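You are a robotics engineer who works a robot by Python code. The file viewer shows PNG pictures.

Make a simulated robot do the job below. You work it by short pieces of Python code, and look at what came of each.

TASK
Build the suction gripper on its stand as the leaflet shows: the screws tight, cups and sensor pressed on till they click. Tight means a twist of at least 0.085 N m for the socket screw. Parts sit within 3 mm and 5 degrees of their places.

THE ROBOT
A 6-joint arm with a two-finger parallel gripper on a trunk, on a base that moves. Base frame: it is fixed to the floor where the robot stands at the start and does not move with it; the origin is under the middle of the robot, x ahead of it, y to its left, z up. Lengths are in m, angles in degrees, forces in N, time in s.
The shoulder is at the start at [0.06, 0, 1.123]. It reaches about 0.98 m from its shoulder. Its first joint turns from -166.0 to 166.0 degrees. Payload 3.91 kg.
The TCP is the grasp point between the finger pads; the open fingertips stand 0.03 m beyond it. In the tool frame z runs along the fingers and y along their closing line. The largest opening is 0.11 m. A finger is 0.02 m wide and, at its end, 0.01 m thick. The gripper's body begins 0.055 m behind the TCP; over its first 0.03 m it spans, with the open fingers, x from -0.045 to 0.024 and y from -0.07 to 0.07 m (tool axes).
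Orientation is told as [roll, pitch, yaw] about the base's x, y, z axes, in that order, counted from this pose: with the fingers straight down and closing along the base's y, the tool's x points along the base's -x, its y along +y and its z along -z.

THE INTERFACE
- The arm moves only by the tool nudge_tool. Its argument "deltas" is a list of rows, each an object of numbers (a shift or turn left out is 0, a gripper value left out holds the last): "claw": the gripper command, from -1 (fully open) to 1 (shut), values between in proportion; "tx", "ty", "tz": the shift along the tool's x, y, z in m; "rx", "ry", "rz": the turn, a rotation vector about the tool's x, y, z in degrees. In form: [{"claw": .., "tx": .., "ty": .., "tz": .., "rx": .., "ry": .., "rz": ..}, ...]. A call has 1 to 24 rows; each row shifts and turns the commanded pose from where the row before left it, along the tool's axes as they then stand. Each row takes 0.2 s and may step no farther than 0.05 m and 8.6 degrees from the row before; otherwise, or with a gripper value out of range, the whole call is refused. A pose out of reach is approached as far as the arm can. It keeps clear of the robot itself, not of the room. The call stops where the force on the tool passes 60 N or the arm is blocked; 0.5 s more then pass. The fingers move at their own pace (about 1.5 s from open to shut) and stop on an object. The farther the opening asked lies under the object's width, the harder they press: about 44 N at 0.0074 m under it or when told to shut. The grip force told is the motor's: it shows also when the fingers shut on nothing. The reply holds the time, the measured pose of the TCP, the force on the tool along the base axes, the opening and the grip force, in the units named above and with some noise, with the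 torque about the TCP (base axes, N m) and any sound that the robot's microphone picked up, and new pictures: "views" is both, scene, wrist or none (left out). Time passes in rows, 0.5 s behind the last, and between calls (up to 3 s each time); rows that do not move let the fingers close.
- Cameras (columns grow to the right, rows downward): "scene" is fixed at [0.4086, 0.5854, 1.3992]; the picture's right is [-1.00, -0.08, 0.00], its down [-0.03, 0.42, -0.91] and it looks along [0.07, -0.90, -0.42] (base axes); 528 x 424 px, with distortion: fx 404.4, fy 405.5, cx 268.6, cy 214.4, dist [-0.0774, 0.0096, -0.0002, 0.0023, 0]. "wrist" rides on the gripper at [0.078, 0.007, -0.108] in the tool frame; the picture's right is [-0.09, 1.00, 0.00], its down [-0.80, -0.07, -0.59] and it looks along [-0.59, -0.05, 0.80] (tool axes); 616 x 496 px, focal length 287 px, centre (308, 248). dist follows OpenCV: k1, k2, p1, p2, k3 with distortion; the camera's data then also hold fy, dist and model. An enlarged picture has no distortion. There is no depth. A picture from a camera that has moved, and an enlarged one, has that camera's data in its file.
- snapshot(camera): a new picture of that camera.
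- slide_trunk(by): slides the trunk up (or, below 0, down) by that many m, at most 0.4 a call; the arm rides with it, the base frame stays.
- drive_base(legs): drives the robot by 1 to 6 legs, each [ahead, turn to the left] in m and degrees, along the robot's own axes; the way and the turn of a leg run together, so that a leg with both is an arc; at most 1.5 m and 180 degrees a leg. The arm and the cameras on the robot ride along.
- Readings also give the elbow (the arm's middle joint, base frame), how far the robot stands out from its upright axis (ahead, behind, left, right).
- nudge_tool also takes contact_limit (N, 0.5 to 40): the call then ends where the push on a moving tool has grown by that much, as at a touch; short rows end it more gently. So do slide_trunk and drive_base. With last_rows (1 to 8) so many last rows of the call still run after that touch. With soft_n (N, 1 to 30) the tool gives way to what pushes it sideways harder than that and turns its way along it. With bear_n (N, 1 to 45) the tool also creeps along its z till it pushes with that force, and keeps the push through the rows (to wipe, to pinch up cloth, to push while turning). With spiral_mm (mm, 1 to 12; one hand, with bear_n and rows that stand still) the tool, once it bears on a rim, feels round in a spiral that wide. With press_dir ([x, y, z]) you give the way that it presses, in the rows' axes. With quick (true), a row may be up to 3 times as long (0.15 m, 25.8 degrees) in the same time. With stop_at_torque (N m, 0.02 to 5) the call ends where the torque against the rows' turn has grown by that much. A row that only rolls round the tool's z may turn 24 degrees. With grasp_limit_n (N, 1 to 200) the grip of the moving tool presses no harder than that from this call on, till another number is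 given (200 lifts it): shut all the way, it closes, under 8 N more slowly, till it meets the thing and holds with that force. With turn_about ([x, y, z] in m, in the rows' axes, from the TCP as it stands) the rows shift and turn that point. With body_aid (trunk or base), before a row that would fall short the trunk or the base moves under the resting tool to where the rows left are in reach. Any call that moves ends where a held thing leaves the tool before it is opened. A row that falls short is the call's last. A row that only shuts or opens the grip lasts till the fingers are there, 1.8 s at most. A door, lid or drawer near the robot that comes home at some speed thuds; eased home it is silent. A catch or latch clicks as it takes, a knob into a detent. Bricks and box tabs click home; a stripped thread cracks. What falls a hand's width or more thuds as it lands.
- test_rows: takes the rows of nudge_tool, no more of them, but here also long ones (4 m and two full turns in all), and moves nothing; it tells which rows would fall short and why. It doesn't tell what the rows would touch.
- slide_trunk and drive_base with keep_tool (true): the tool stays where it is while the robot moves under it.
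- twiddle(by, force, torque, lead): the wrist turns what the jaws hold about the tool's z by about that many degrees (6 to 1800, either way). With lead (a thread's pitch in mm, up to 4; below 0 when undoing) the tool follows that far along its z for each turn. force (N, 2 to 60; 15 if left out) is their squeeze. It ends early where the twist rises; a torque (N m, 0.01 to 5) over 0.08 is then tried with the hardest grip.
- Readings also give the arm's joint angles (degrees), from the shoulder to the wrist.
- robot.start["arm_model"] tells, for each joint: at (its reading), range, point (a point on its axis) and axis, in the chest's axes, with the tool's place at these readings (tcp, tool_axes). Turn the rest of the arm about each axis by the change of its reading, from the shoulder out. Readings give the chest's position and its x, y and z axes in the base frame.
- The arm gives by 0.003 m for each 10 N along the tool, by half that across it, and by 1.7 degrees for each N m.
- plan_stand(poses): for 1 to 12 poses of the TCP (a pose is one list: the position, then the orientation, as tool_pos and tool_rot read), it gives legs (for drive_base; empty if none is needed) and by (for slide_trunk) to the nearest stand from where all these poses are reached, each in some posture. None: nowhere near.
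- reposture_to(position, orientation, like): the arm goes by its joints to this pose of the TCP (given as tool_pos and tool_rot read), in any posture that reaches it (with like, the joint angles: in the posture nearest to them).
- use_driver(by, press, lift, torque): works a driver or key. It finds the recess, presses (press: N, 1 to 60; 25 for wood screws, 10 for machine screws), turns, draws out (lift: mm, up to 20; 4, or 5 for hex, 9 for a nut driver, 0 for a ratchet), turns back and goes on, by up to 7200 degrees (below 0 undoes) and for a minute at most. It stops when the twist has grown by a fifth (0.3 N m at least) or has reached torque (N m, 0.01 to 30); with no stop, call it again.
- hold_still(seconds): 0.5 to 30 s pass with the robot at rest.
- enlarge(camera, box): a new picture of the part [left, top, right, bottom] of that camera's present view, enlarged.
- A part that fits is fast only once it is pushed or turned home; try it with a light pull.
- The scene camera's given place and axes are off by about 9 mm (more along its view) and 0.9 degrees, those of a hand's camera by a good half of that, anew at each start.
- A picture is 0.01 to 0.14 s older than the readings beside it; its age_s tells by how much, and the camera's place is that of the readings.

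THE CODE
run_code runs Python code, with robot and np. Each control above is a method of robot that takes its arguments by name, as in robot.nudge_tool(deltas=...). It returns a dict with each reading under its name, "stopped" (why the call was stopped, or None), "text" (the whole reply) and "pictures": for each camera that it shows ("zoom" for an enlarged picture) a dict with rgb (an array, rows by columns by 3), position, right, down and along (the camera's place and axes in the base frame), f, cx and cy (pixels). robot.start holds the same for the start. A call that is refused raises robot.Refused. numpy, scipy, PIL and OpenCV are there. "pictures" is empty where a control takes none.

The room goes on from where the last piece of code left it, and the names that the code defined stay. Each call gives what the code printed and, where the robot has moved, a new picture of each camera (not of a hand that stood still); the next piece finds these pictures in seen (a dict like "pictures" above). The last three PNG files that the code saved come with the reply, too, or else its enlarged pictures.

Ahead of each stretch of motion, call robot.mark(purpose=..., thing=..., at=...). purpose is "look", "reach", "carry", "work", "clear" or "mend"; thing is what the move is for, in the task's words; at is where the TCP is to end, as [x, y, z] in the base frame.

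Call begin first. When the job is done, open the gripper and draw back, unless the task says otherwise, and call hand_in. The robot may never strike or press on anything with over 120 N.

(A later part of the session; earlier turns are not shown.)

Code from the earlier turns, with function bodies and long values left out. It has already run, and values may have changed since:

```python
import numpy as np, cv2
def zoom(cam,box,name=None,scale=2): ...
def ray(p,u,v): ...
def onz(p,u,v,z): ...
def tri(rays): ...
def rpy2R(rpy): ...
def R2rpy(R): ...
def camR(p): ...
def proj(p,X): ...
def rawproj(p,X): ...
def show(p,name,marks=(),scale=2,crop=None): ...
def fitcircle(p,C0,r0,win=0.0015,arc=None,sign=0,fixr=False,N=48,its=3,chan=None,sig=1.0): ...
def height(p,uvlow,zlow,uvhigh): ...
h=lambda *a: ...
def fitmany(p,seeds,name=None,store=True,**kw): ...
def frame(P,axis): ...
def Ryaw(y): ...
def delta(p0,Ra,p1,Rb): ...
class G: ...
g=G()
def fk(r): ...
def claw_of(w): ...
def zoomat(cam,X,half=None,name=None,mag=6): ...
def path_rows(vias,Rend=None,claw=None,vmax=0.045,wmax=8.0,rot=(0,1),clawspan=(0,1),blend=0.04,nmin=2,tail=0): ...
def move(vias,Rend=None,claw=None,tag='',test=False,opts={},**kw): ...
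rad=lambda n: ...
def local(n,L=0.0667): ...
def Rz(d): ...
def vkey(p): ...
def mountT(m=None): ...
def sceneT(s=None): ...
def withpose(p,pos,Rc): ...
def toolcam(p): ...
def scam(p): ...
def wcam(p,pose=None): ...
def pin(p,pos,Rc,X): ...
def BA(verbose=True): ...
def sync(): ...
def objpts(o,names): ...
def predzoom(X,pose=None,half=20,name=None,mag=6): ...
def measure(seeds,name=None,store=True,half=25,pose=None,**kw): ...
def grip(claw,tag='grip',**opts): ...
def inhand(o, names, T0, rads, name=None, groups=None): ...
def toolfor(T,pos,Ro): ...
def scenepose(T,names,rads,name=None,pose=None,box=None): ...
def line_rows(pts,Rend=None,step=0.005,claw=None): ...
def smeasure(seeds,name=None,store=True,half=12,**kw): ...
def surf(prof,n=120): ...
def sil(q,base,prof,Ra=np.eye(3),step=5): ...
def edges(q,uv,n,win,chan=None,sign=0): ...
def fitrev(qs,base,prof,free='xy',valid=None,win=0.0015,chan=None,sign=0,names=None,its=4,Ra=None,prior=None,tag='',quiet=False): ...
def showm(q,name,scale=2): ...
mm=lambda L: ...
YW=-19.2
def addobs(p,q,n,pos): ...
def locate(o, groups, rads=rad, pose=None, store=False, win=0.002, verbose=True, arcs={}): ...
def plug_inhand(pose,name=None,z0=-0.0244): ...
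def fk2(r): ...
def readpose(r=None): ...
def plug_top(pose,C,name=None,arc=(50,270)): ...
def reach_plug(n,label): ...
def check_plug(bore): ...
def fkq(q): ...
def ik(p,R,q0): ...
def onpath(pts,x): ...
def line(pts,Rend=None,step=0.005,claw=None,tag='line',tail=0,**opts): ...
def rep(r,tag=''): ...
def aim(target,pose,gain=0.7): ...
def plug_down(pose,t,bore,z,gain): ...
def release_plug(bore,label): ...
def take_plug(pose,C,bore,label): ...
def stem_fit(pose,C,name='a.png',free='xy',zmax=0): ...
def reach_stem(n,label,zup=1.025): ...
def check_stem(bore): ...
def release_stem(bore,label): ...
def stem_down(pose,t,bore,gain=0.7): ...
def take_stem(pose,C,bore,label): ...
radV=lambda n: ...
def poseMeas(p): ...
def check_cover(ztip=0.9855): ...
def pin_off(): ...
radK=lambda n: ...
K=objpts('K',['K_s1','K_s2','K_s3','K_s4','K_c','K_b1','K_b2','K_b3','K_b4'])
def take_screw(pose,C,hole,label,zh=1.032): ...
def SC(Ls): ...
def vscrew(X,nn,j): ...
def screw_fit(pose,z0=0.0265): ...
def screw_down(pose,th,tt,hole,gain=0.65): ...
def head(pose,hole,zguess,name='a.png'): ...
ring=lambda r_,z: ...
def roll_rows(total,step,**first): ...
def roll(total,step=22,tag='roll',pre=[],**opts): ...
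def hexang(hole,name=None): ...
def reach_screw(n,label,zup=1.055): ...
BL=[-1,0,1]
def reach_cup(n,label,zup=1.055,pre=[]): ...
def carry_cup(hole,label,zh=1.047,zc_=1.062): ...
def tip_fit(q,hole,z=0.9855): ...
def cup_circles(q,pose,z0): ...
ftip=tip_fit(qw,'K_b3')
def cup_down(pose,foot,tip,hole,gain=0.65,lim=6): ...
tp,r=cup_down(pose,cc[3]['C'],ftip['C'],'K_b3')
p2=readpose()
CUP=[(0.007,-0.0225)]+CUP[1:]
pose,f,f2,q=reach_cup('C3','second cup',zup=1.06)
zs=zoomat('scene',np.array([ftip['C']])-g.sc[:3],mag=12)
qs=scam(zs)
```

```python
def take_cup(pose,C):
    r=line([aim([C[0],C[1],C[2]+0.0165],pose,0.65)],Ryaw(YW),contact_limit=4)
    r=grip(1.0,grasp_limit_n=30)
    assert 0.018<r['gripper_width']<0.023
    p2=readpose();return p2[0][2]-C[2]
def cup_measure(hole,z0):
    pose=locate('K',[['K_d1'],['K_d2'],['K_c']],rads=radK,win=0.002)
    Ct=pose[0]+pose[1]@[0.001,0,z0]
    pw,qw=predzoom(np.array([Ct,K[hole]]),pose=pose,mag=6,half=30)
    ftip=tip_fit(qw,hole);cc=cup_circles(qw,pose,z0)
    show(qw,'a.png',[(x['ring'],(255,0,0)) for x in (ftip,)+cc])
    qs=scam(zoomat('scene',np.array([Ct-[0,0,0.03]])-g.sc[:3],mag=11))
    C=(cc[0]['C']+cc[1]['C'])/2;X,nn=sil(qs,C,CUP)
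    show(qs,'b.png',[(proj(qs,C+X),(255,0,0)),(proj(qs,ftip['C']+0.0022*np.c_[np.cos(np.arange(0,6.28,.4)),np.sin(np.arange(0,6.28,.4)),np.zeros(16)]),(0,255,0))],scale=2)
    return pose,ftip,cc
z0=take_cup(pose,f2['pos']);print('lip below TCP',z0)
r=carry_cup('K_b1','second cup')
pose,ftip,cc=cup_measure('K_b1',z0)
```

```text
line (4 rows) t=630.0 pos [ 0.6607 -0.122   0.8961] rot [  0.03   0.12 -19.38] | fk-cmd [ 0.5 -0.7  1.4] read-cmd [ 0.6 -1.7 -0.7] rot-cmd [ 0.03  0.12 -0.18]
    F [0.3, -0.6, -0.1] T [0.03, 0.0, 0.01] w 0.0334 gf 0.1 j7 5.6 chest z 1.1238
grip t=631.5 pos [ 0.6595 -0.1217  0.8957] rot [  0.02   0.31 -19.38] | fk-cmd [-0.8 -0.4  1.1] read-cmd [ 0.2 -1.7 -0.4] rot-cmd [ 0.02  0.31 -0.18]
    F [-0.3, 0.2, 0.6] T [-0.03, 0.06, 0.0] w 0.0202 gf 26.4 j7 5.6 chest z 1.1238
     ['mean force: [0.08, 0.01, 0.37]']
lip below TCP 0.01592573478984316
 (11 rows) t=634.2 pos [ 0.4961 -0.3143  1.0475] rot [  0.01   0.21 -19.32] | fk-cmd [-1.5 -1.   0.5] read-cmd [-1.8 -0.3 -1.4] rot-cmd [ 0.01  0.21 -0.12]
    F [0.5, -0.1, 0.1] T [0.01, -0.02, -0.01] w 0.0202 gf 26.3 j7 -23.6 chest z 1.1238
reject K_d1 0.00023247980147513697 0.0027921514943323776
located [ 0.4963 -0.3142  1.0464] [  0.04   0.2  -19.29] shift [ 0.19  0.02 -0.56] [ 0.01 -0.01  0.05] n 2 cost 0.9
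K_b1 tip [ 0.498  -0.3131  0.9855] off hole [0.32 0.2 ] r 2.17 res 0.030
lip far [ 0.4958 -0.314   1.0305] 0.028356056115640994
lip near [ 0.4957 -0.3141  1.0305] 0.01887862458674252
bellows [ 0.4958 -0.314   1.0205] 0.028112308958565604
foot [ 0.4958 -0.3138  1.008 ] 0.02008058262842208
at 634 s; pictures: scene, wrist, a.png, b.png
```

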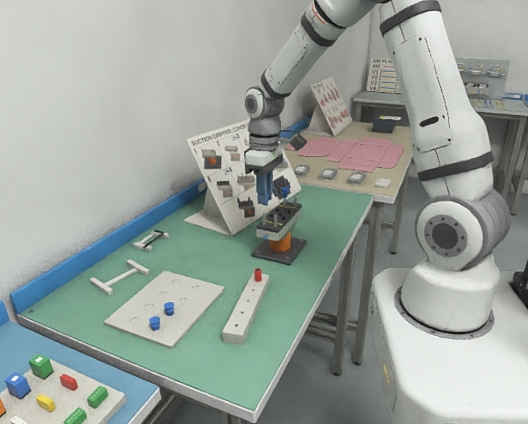

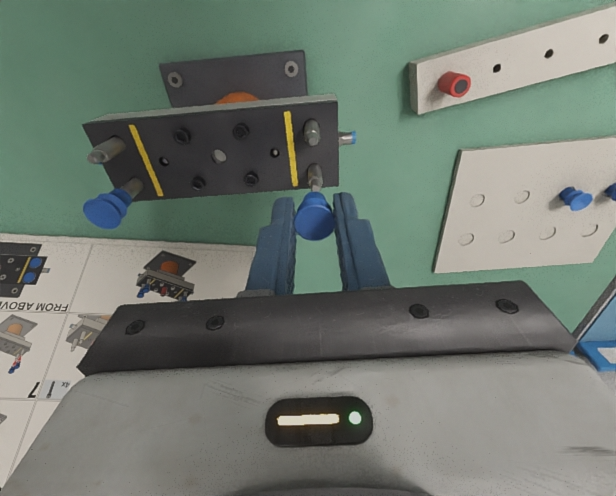

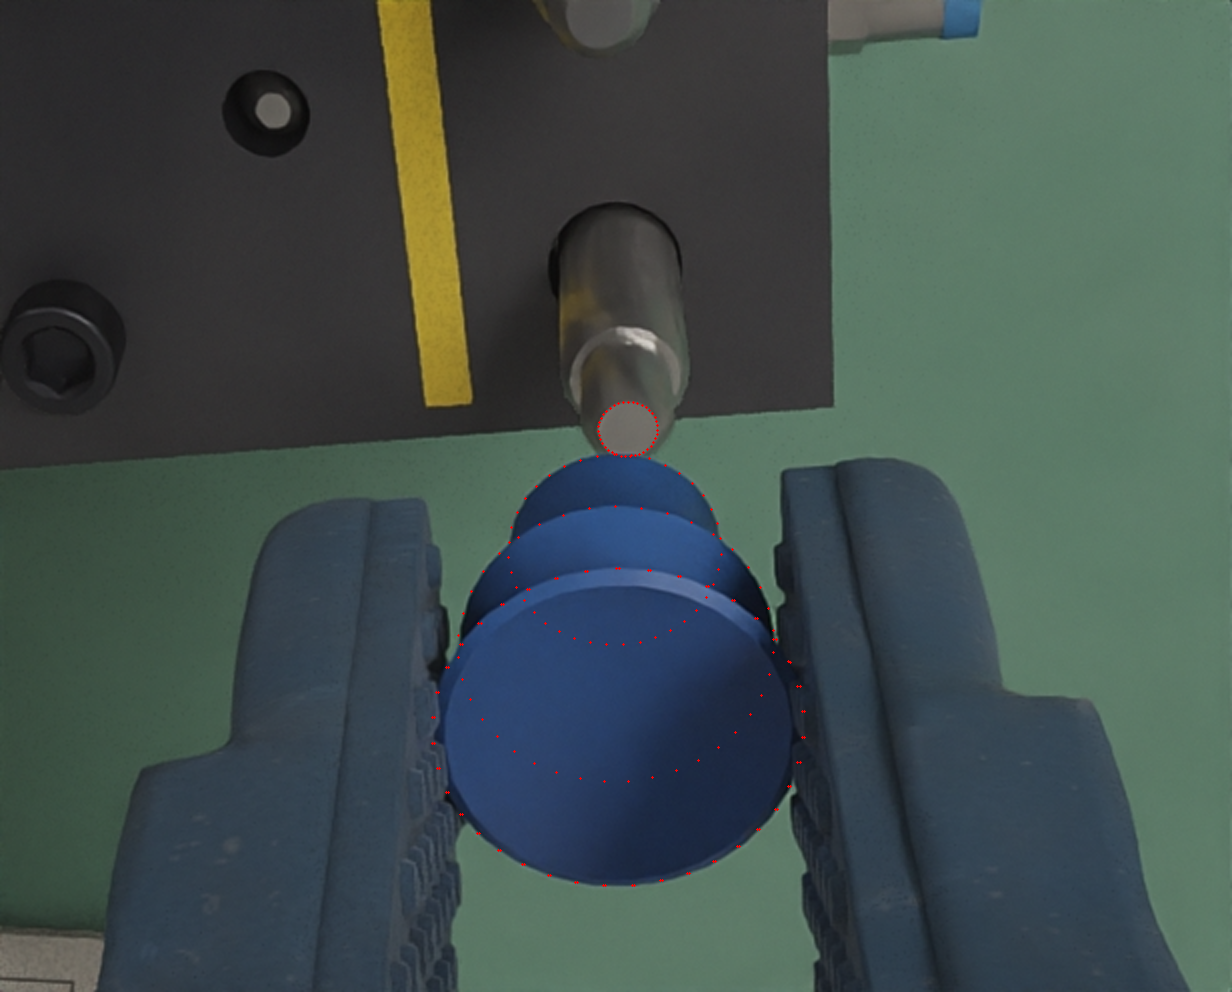

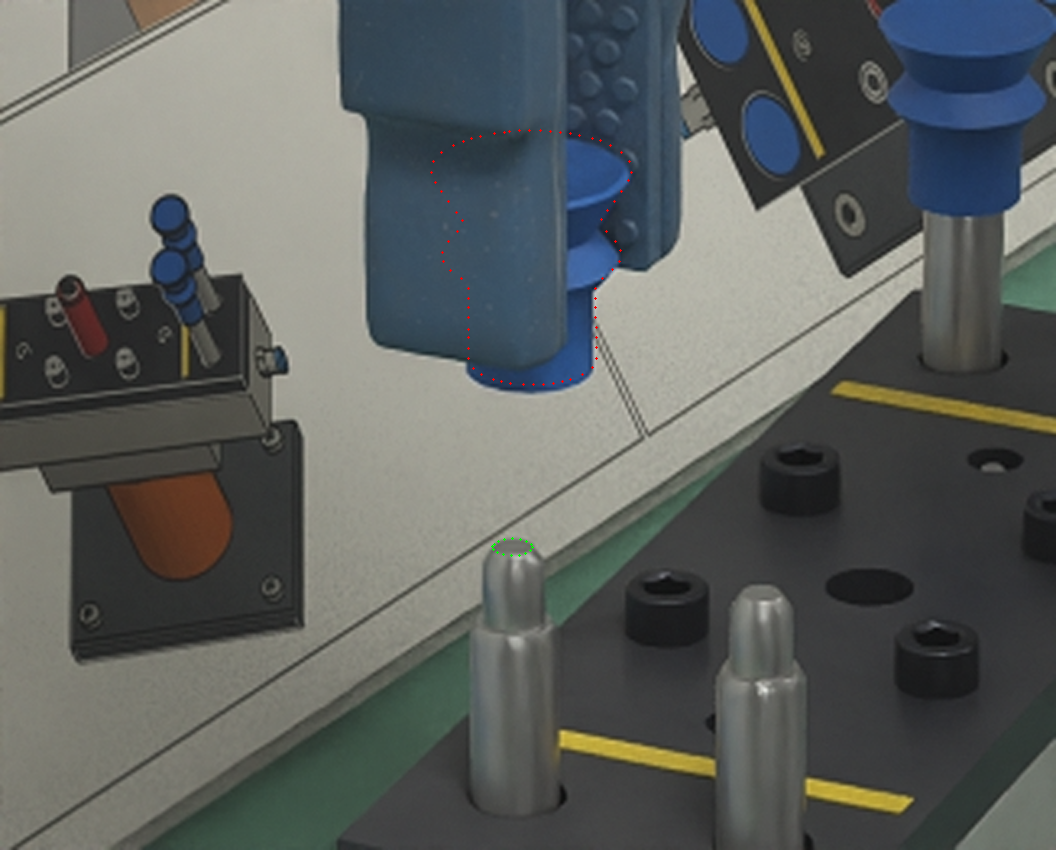

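```python
def cup_press(tp,tip,hole,label):
    robot.mark(purpose='work',thing='press the '+label+' till it clicks',at=[tp[0],tp[1],tp[2]-0.0095])
    p2=readpose()
    tq=tp+np.r_[(K[hole]-tip)[:2]*0.7,0]
    d=np.r_[(tq-p2[0])[:2]*0.7,0]
    r=line([g.p+d+[0,0,-0.004],g.p+d+[0,0,-0.013]],Ryaw(YW),contact_limit=25,step=0.0015)
    p2=readpose();print('pressed: sunk mm %.1f'%((tp[2]-p2[0][2])*1000),'side',(p2[0]-tp)[:2]*1000)
    return r
def light_pull(r,label,play=0.0012):
    Fz=r['contact_force'][2]
    up=max(Fz,0)*0.00038+play+0.0022
    robot.mark(purpose='work',thing='light pull on the '+label,at=[g.p[0],g.p[1],g.p[2]+up])
    r=line([g.p+[0,0,up]],Ryaw(YW),step=0.0025,tail=3)
    return r
pose,ftip,cc=cup_measure('K_b1',0.0166)
tp,r=cup_down(pose,cc[3]['C'],ftip['C'],'K_b1')
assert tp[2]-readpose()[0][2]>0.003
r=cup_press(tp,ftip['C'],'K_b1','second cup')
if 'snap' in r['text']:
    r=light_pull(r,'second cup');print('sunk mm %.1f'%((tp[2]-readpose()[0][2])*1000))
qs=scam(zoomat('scene',np.array([ftip['C']])-g.sc[:3],mag=12));show(qs,'c.png',[],scale=2)
```

```text
reject K_d1 0.00022183558215330005 0.002795910925415972
located [ 0.4963 -0.3142  1.0464] [  0.04   0.2  -19.3 ] shift [ 0.2   0.01 -0.56] [ 0.01 -0.01  0.04] n 2 cost 0.9
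K_b1 tip [ 0.498  -0.3132  0.9855] off hole [0.32 0.19] r 2.20 res 0.033
lip far [ 0.4962 -0.3142  1.0298] 0.04047099192251106
lip near [ 0.496  -0.3143  1.0298] 0.021180290718909867
bellows [ 0.4961 -0.3141  1.0198] 0.021783583040344348
foot [ 0.496  -0.3139  1.0073] 0.02760698558270649
foot in hand [ 0.2406  0.1712 39.0976] TCP at first touch [ 0.4983 -0.3135  1.0246]
line (11 rows) t=636.7 pos [ 0.4988 -0.3134  1.0214] rot [  0.01   0.22 -19.32] | fk-cmd [-0.2 -0.4 10.4] read-cmd [-0.3 -1.   8.4] rot-cmd [ 0.01  0.22 -0.12]
    F [0.0, -0.1, 0.1] T [-0.01, 0.02, -0.01] w 0.0202 gf 26.2 j7 -23.3 chest z 1.1236
     ["stopped in row 10: the force on the tool changed by as much as was asked; the commanded pose now lies on the row's line, as far along as the tool got"]
TCP [ 0.4986 -0.3133  1.0208] sunk mm 3.8 side [0.349  0.1378]
line (9 rows) t=638.9 pos [ 0.4991 -0.3132  1.015 ] rot [ -0.27  -0.16 -19.27] | fk-cmd [ 0.4 -0.1  7.2] read-cmd [-0.6  0.6  6. ] rot-cmd [-0.27 -0.16 -0.07]
    F [0.8, -1.0, 17.2] T [-0.06, 0.04, -0.01] w 0.0202 gf 26.5 j7 -23.1 chest z 1.1232
     ['heard: snap']
pressed: sunk mm 10.0 side [0.6945 0.4449]
line (7 rows) t=640.3 pos [ 0.4992 -0.313   1.0165] rot [ -0.08   0.16 -19.24] | fk-cmd [ 0.5  0.1 -1.2] read-cmd [-0.8 -0.4 -2.2] rot-cmd [-0.08  0.16 -0.04]
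    F [-1.7, -0.1, -5.7] T [0.0, 0.02, 0.03] w 0.0202 gf 26.5 j7 -23.2 chest z 1.1234
     ['mean force: [-0.82, -0.25, -4.78]']
sunk mm 8.4
at 640 s; pictures: scene, wrist, a.png, b.png, c.png
```

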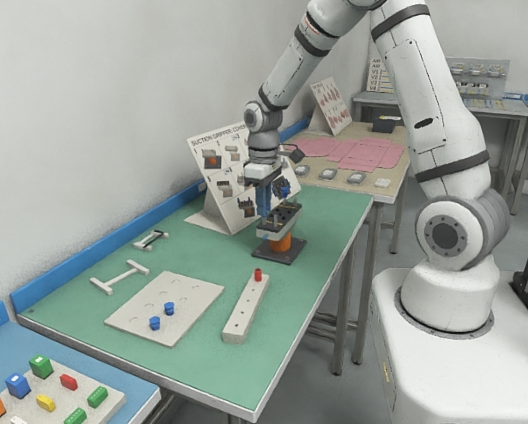

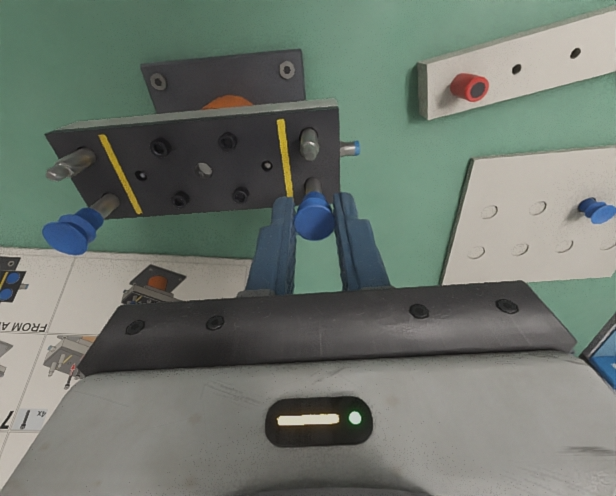

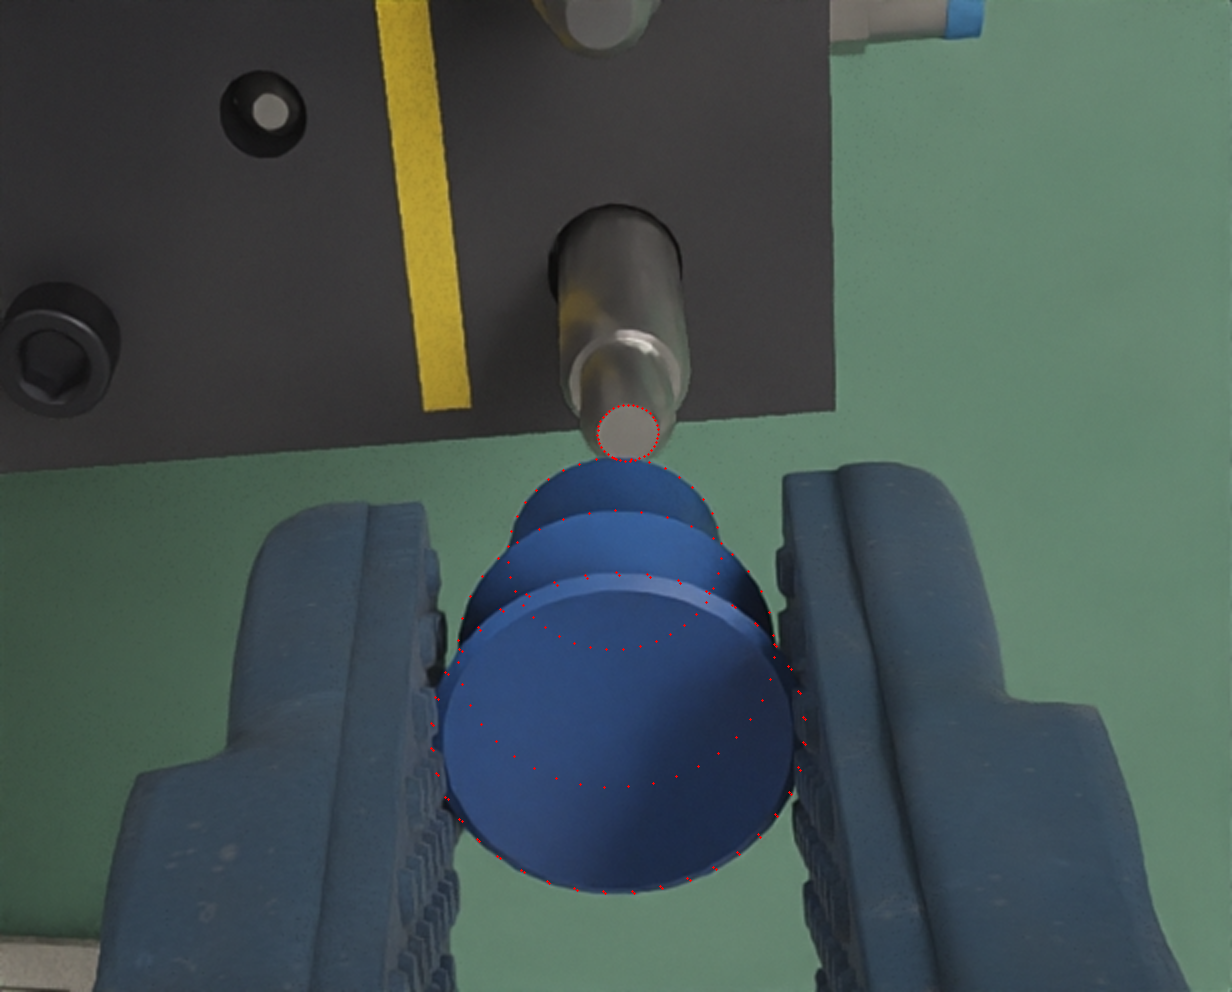

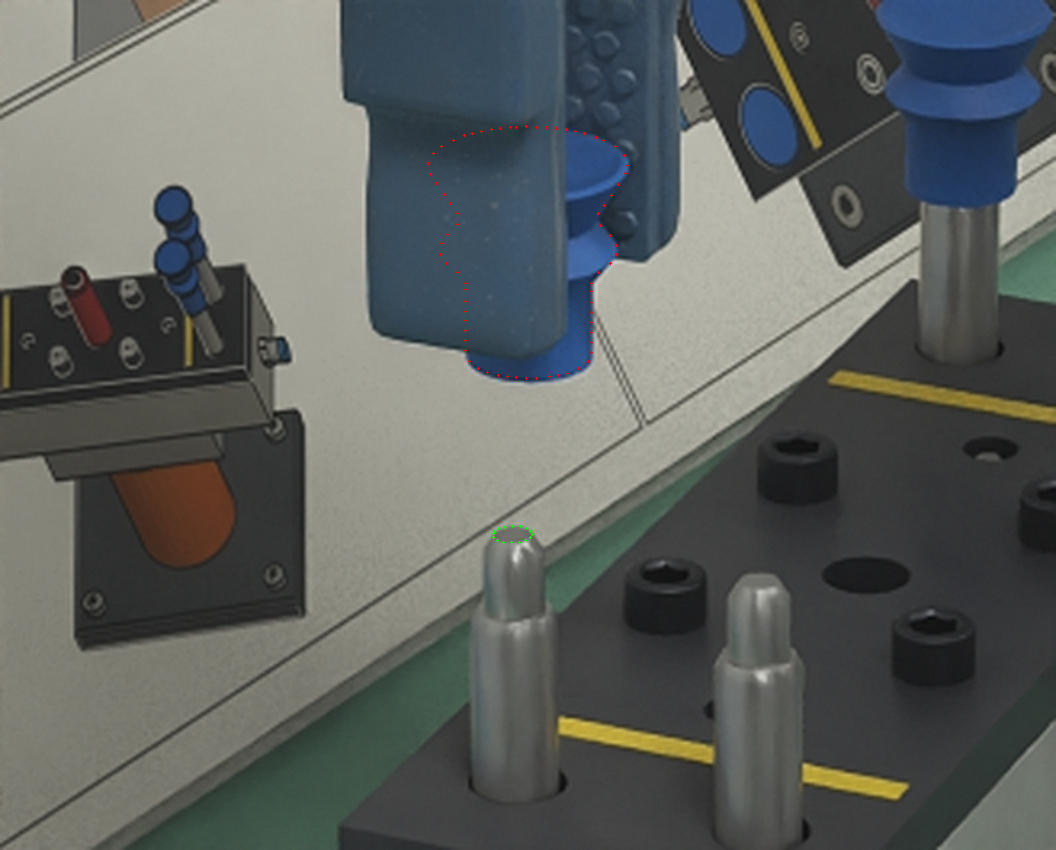

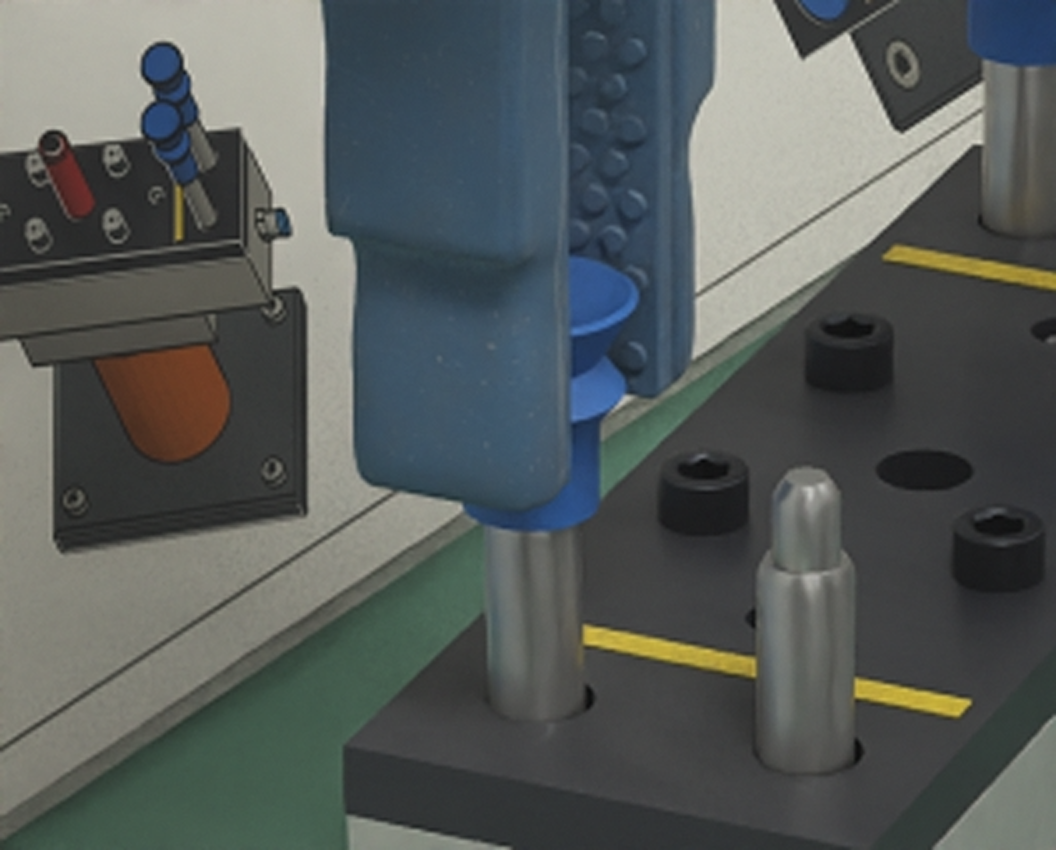

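```python
robot.mark(purpose='clear',thing='second cup',at=[g.p[0],g.p[1],1.05])
r=grip(claw_of(0.033))
pose,f,f2,q=reach_cup('C2','third cup',zup=1.055)
```

```text
grip t=641.5 pos [ 0.4989 -0.3139  1.0166] rot [ -0.12   0.06 -19.24] | fk-cmd [ 0.3 -0.8 -1.1] read-cmd [-0.6 -0.6 -2.3] rot-cmd [-0.12  0.06 -0.04]
    F [0.4, 0.2, -0.3] T [-0.02, 0.0, 0.0] w 0.0332 gf 0.1 j7 -23.3 chest z 1.1235
     ['mean force: [0.02, 0.35, -0.14]']
 (12 rows) t=644.3 pos [ 0.6779 -0.0741  0.9149] rot [ -0.08   0.1  -19.31] | fk-cmd [1.4 0.5 0.4] read-cmd [2.  1.  0.3] rot-cmd [-0.08  0.1  -0.11]
    F [-0.5, 0.2, 0.3] T [-0.02, 0.01, 0.01] w 0.0332 gf 0.0 j7 11.3 chest z 1.1235
pose [ 0.678  -0.0742  0.915 ] [ -0.1168   0.1359 -19.3101]
wrist [ 0.6768 -0.0746  0.8783] shift [0.39 0.02 0.  ] dr 0.00 tilt [-0.  0.] res mm [0.038] n [108]
both [ 0.6766 -0.0745  0.8788] shift [-0.27  0.1   0.44] dr 0.00 tilt [-0.  0.] res mm [0.029, 0.176] n [109, 68]
at 644 s; pictures: scene, wrist, a.png
```

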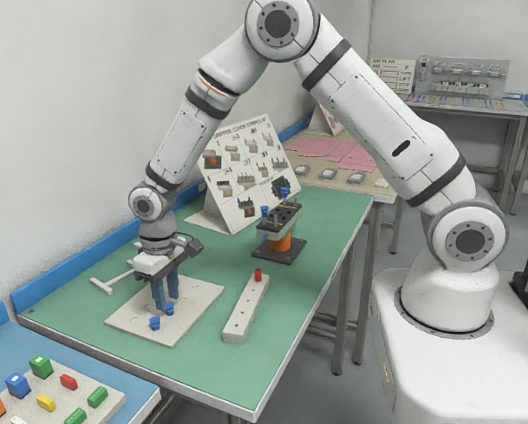

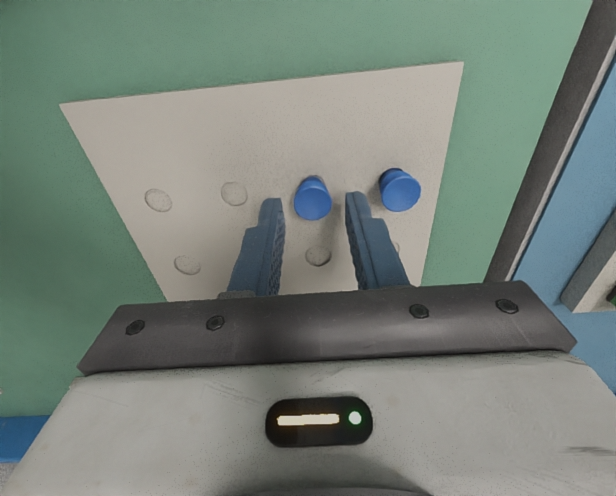

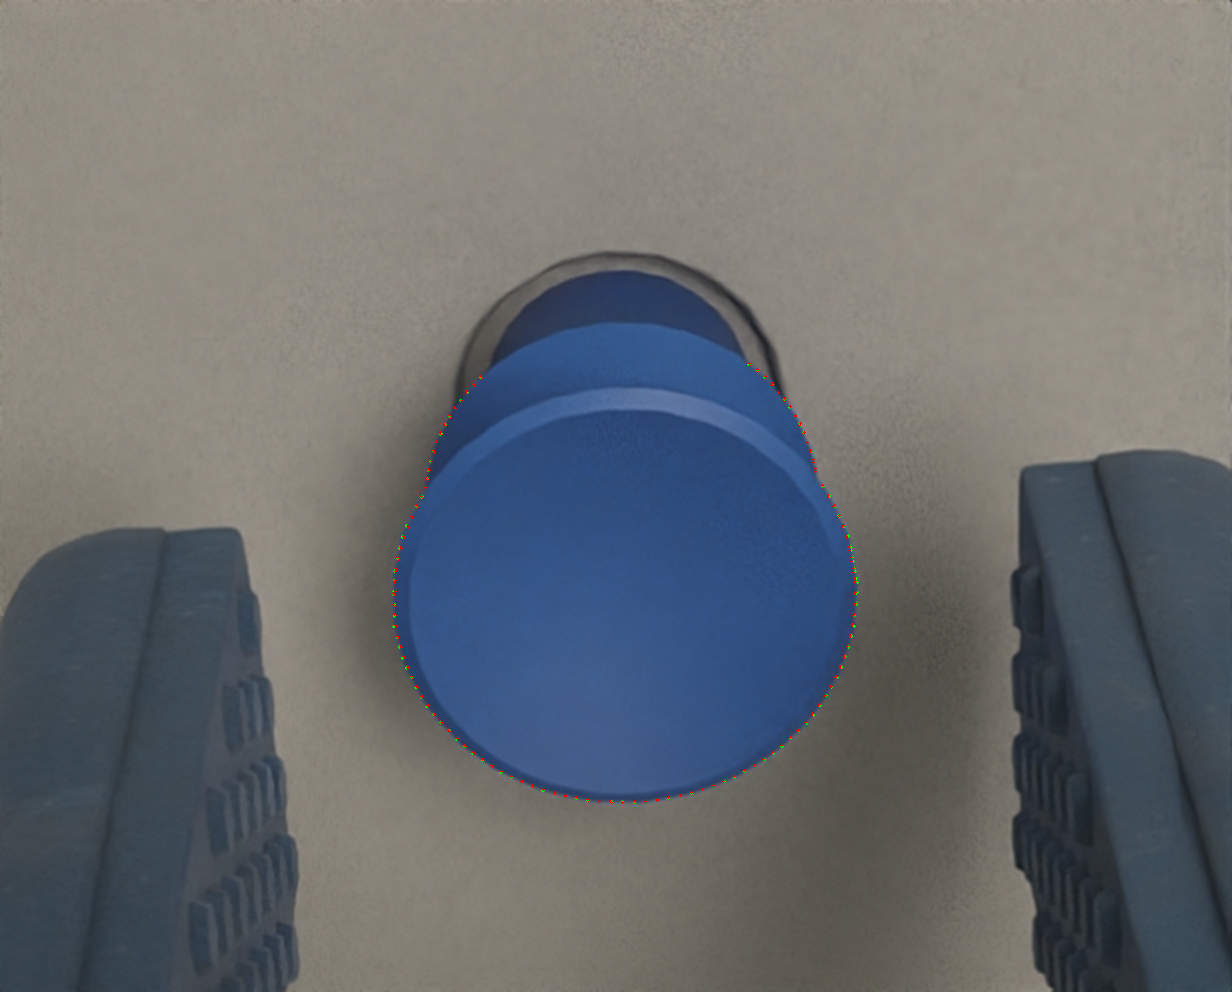

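```python
def cup_measure2(hole,z0):
    pose,ftip,cc=cup_measure(hole,z0)
    C=(cc[0]['C']+cc[1]['C'])/2
    qs=scam(zoomat('scene',np.array([C-[0,0,0.03]])-g.sc[:3],mag=11))
    f=fitrev(qs,C,CUP,'z',chan=BL,sign=-1,win=0.0015,valid=lambda X,nn,j:(X[:,2]<-0.0222)&(nn[:,1]>0.7),tag='scene z')
    dz=f['pos'][2]-C[2]
    if 0.0003<abs(dz)<0.002: pose,ftip,cc=cup_measure(hole,z0-dz)
    return pose,ftip,cc
z0=take_cup(pose,f2['pos']);print('lip below TCP',z0)
r=carry_cup('K_b4','third cup',zh=1.048)
pose,ftip,cc=cup_measure2('K_b4',z0)
```

```text
line (4 rows) t=645.5 pos [ 0.6749 -0.0746  0.8951] rot [ -0.1    0.2  -19.31] | fk-cmd [-0.7  0.3  0.2] read-cmd [ 0.7  0.9 -0.2] rot-cmd [-0.1   0.2  -0.11]
    F [0.6, 0.2, -0.4] T [0.0, -0.01, 0.0] w 0.0332 gf 0.1 j7 11.2 chest z 1.1235
grip t=646.5 pos [ 0.6759 -0.0738  0.8955] rot [ -0.07   0.1  -19.21] | fk-cmd [0.3 1.  0.6] read-cmd [ 0.9  1.  -0.3] rot-cmd [-0.07  0.1  -0.01]
    F [-0.6, -0.2, 0.2] T [-0.02, 0.01, -0.01] w 0.0199 gf 26.4 j7 11.2 chest z 1.1235
     ['mean force: [0.13, 0.2, 0.4]']
lip below TCP 0.016570988043515533
 (15 rows) t=650.0 pos [ 0.4243 -0.4297  1.049 ] rot [ -0.05   0.18 -19.26] | fk-cmd [-0.4  0.   1. ] read-cmd [-0.9 -0.9 -0.3] rot-cmd [-0.05  0.18 -0.06]
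    F [0.8, -0.4, 0.6] T [-0.01, 0.03, 0.02] w 0.0199 gf 26.8 j7 -38.9 chest z 1.1235
reject K_d2 0.00024375345286888734 0.002687697321628058
located [ 0.4248 -0.4299  1.049 ] [ -0.09   0.17 -19.26] shift [ 0.59 -0.05  0.23] [-0.   -0.01  0.01] n 2 cost 0.5
K_b4 tip [ 0.4252 -0.4296  0.9855] off hole [0.5  0.12] r 2.21 res 0.025
lip far [ 0.4228 -0.4312  1.0324] 0.5462115818947394
lip near [ 0.4234 -0.4318  1.0324] 0.12941876706083938
bellows [ 0.4234 -0.4319  1.0224] 0.3160502477929684
foot [ 0.4251 -0.4305  1.0099] 0.020887695289019317
scene z [ 0.4231 -0.4315  1.0314] shift [ 0.    0.   -1.01] dr 0.00 tilt [-0. -0.] res mm [0.315] n [10]
reject K_d2 0.00024807584922231156 0.0026872844147120107
located [ 0.4248 -0.4299  1.049 ] [ -0.09   0.17 -19.26] shift [ 0.58 -0.06  0.25] [-0.   -0.01  0.01] n 2 cost 0.6
K_b4 tip [ 0.4252 -0.4296  0.9855] off hole [0.49 0.11] r 2.21 res 0.020
lip far [ 0.423  -0.4322  1.0314] 0.5384284073628037
lip near [ 0.4234 -0.4328  1.0314] 0.1312384561550856
bellows [ 0.4231 -0.4324  1.0214] 0.32121164911250166
foot [ 0.4234 -0.432   1.0089] 0.41277631878931753
at 650 s; pictures: scene, wrist, a.png, b.png
```

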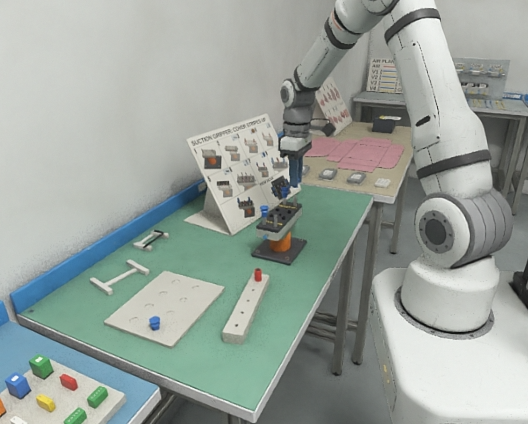

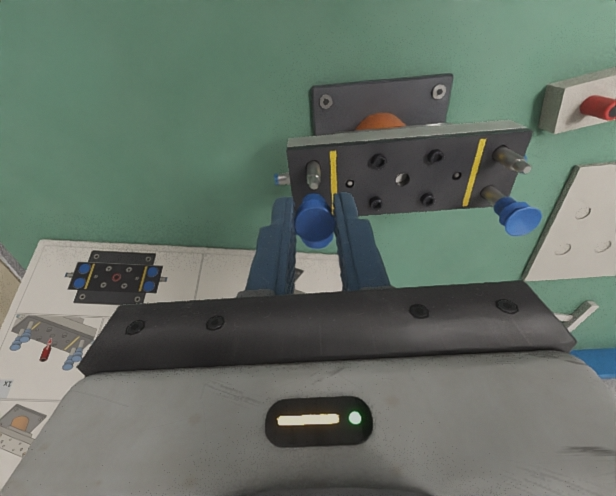

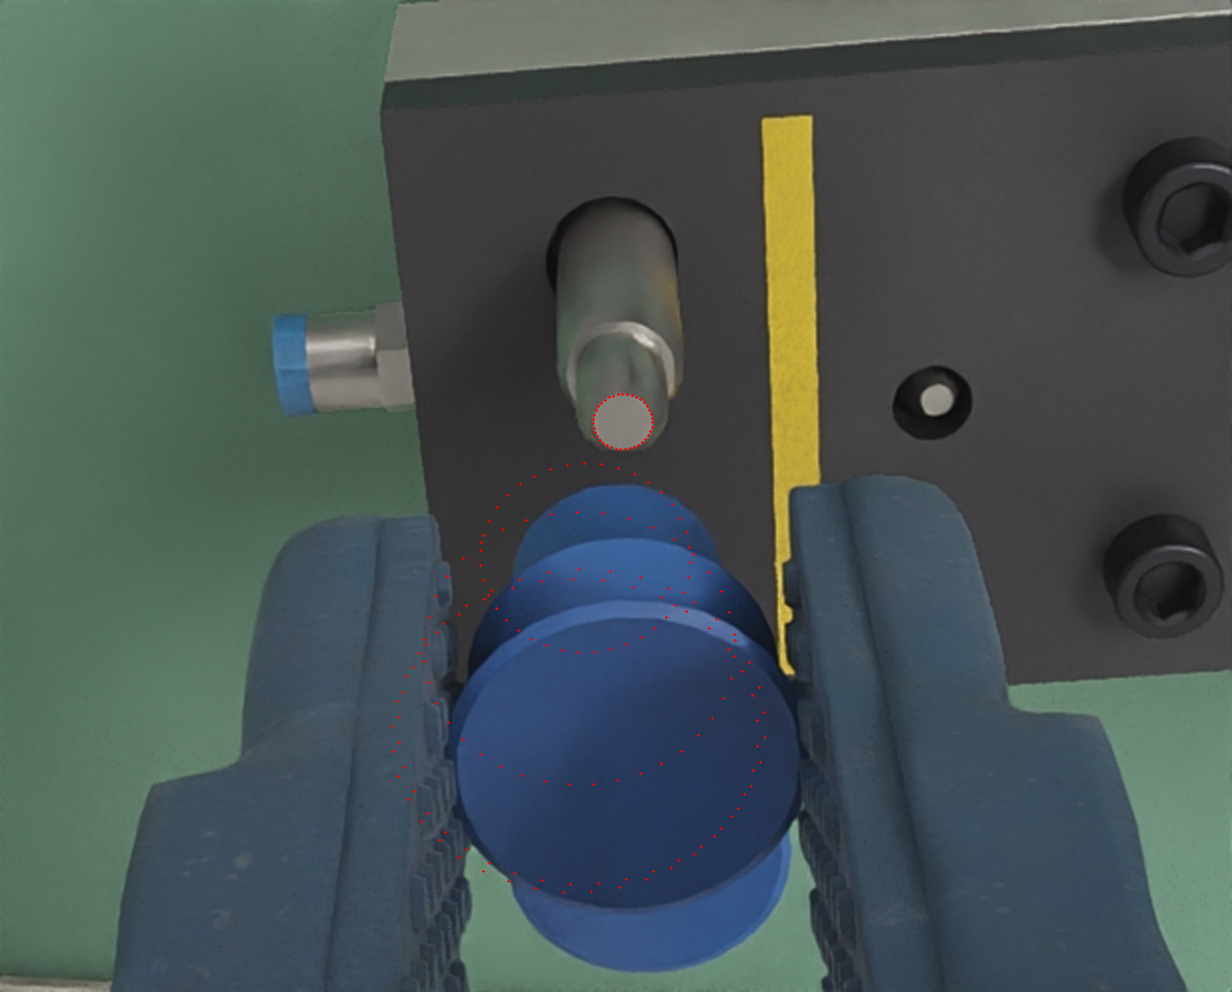

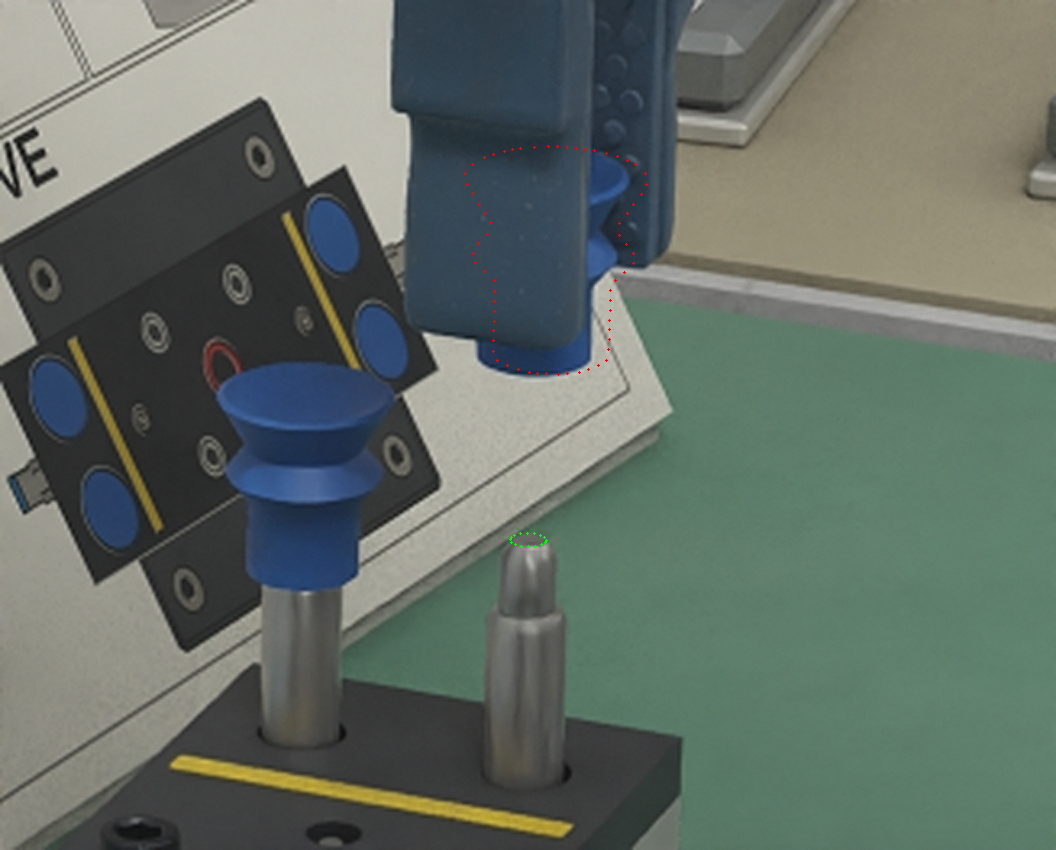

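```python
def cup_circles(q,pose,z0):
    C=pose[0]+pose[1]@[0,0,z0];a=180+YW
    ft=fitcircle(q,C-[0,0,0.0225],0.007,win=0.002,N=60,arc=(a-70,a+70),fixr=True,chan=BL,sign=-1)
    print('foot',np.round(ft['C'],5),ft['res']*1000)
    bel=fitcircle(q,ft['C']+[0,0,0.0125],0.00975,win=0.0008,N=60,arc=(a-65,a+65),fixr=True)
    print('bellows',np.round(bel['C'],5),bel['res']*1000)
    lipn=fitcircle(q,bel['C']+[0,0,0.010],0.0109,win=0.0005,N=60,arc=(a-55,a+55),fixr=True)
    print('lip near',np.round(lipn['C'],5),lipn['res']*1000)
    lip=fitcircle(q,lipn['C'],0.0109,win=0.0005,N=60,arc=(YW-50,YW+50),fixr=True)
    print('lip far',np.round(lip['C'],5),lip['res']*1000)
    return lip,lipn,bel,ft
pose,ftip,cc=cup_measure2('K_b4',z0)
```

```text
reject K_d2 0.0002541096574734164 0.0026809727814058977
located [ 0.4248 -0.4299  1.049 ] [ -0.09   0.17 -19.26] shift [ 0.59 -0.05  0.24] [-0.   -0.01  0.01] n 2 cost 0.6
K_b4 tip [ 0.4252 -0.4296  0.9855] off hole [0.51 0.13] r 2.21 res 0.022
foot [ 0.4251 -0.4305  1.0099] 0.019485079560494552
bellows [ 0.4254 -0.4304  1.0224] 0.014098413205969156
lip near [ 0.4254 -0.4303  1.0324] 0.025486925504930417
lip far [ 0.425  -0.4302  1.0324] 0.06256293026294604
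scene z [ 0.4252 -0.4303  1.0319] shift [ 0.    0.   -0.49] dr -0.00 tilt [ 0. -0.] res mm [0.021] n [11]
reject K_d2 0.0002472895803565481 0.00268716213468872
located [ 0.4248 -0.43    1.049 ] [ -0.09   0.17 -19.26] shift [ 0.57 -0.07  0.29] [-0.   -0.01  0.01] n 2 cost 0.6
K_b4 tip [ 0.4252 -0.4296  0.9855] off hole [0.51 0.1 ] r 2.22 res 0.022
foot [ 0.4253 -0.4306  1.0095] 0.015437158467784123
bellows [ 0.4256 -0.4305  1.022 ] 0.017566253278285607
lip near [ 0.4256 -0.4304  1.032 ] 0.028504408411980826
lip far [ 0.4253 -0.4304  1.032 ] 0.05740222679951994
at 650 s; pictures: a.png, b.png
```

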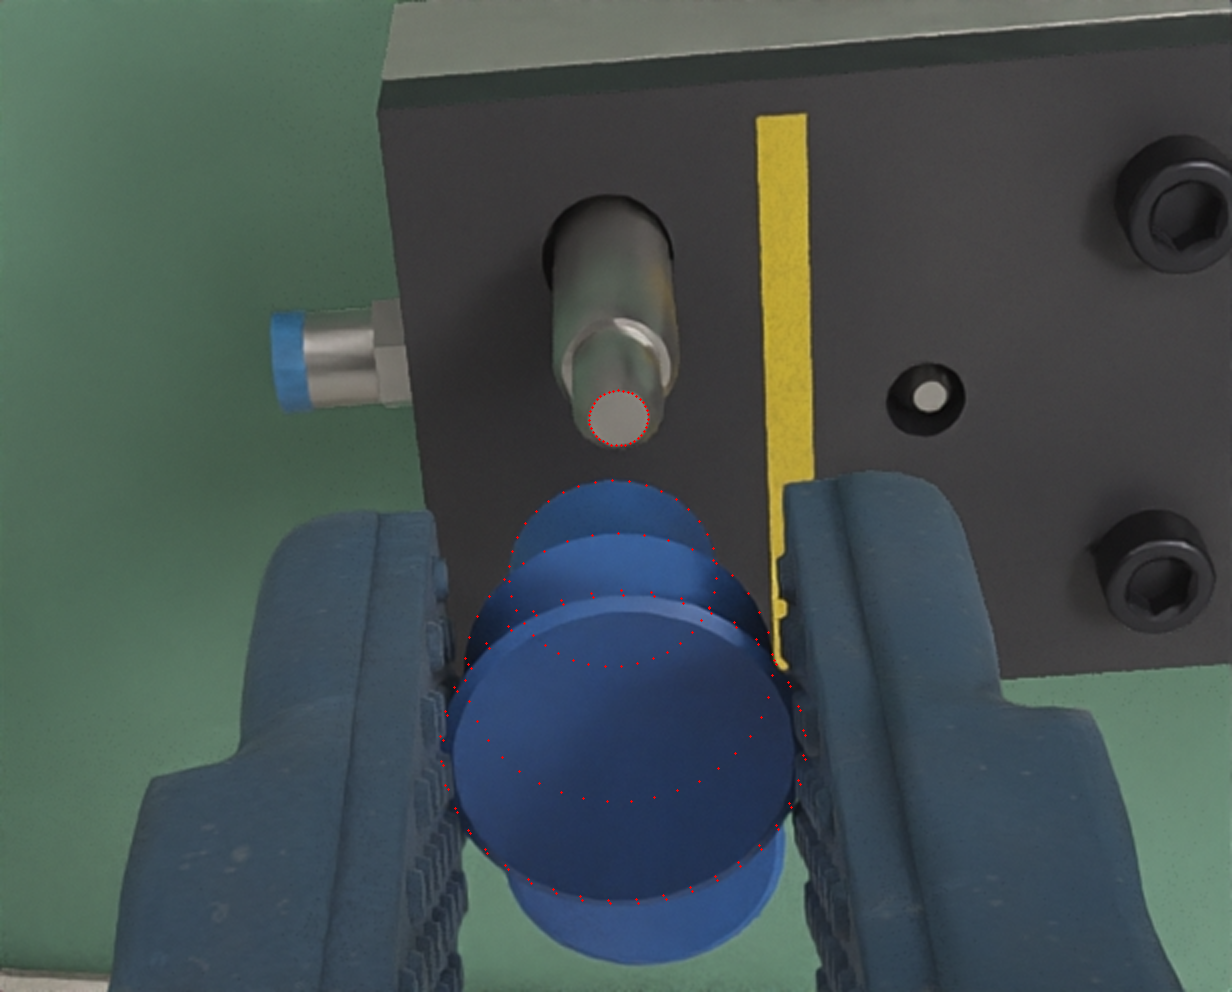

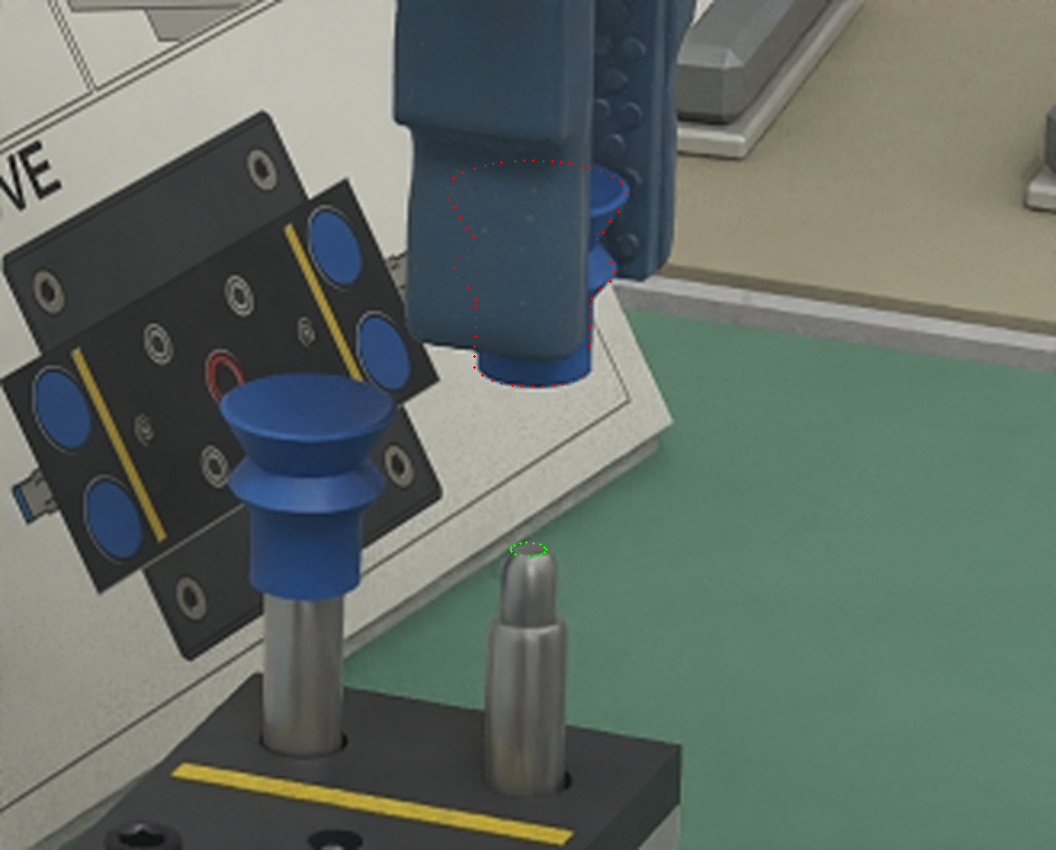

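```python
tp,r=cup_down(pose,cc[3]['C'],ftip['C'],'K_b4')
assert tp[2]-readpose()[0][2]>0.003
r=cup_press(tp,ftip['C'],'K_b4','third cup')
if 'snap' in r['text']:
    r=light_pull(r,'third cup',play=0.0009);print('sunk mm %.1f'%((tp[2]-readpose()[0][2])*1000))
qs=scam(zoomat('scene',np.array([ftip['C']])-g.sc[:3],mag=12));show(qs,'c.png',[],scale=2)
```

```text
foot in hand [-0.8804 -0.3293 39.5635] TCP at first touch [ 0.4246 -0.429   1.0251]
line (11 rows) t=652.5 pos [ 0.4246 -0.4284  1.0211] rot [ -0.11   0.09 -19.25] | fk-cmd [ 0.2  0.4 10.7] read-cmd [ 0.2 -0.   9.4] rot-cmd [-0.11  0.09 -0.05]
    F [-0.7, 0.1, 0.5] T [0.0, 0.02, 0.01] w 0.0199 gf 27.1 j7 -38.8 chest z 1.1234
     ["stopped in row 10: the force on the tool changed by as much as was asked; the commanded pose now lies on the row's line, as far along as the tool got"]
TCP [ 0.4246 -0.4286  1.0208] sunk mm 4.3 side [-0.0246  0.4274]
line (9 rows) t=654.5 pos [ 0.4248 -0.43    1.0159] rot [ -0.21  -0.16 -19.32] | fk-cmd [ 0.5 -0.8  8.1] read-cmd [-1.2  1.4  6.4] rot-cmd [-0.21 -0.16 -0.12]
    F [-0.3, -0.6, 15.4] T [0.04, 0.02, 0.0] w 0.0199 gf 26.7 j7 -38.9 chest z 1.1232
     ['heard: snap']
pressed: sunk mm 9.7 side [-0.2276 -0.2309]
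line (7 rows) t=656.0 pos [ 0.4247 -0.4287  1.017 ] rot [ -0.11   0.1  -19.25] | fk-cmd [0.4 0.5 0.3] read-cmd [-0.4  0.5 -0.2] rot-cmd [-0.11  0.1  -0.05]
    F [-0.5, -0.4, -1.8] T [0.02, -0.01, 0.02] w 0.0199 gf 26.8 j7 -38.8 chest z 1.1231
     ['mean force: [0.07, -0.2, -0.68]']
sunk mm 8.0
at 656 s; pictures: scene, wrist, c.png
```

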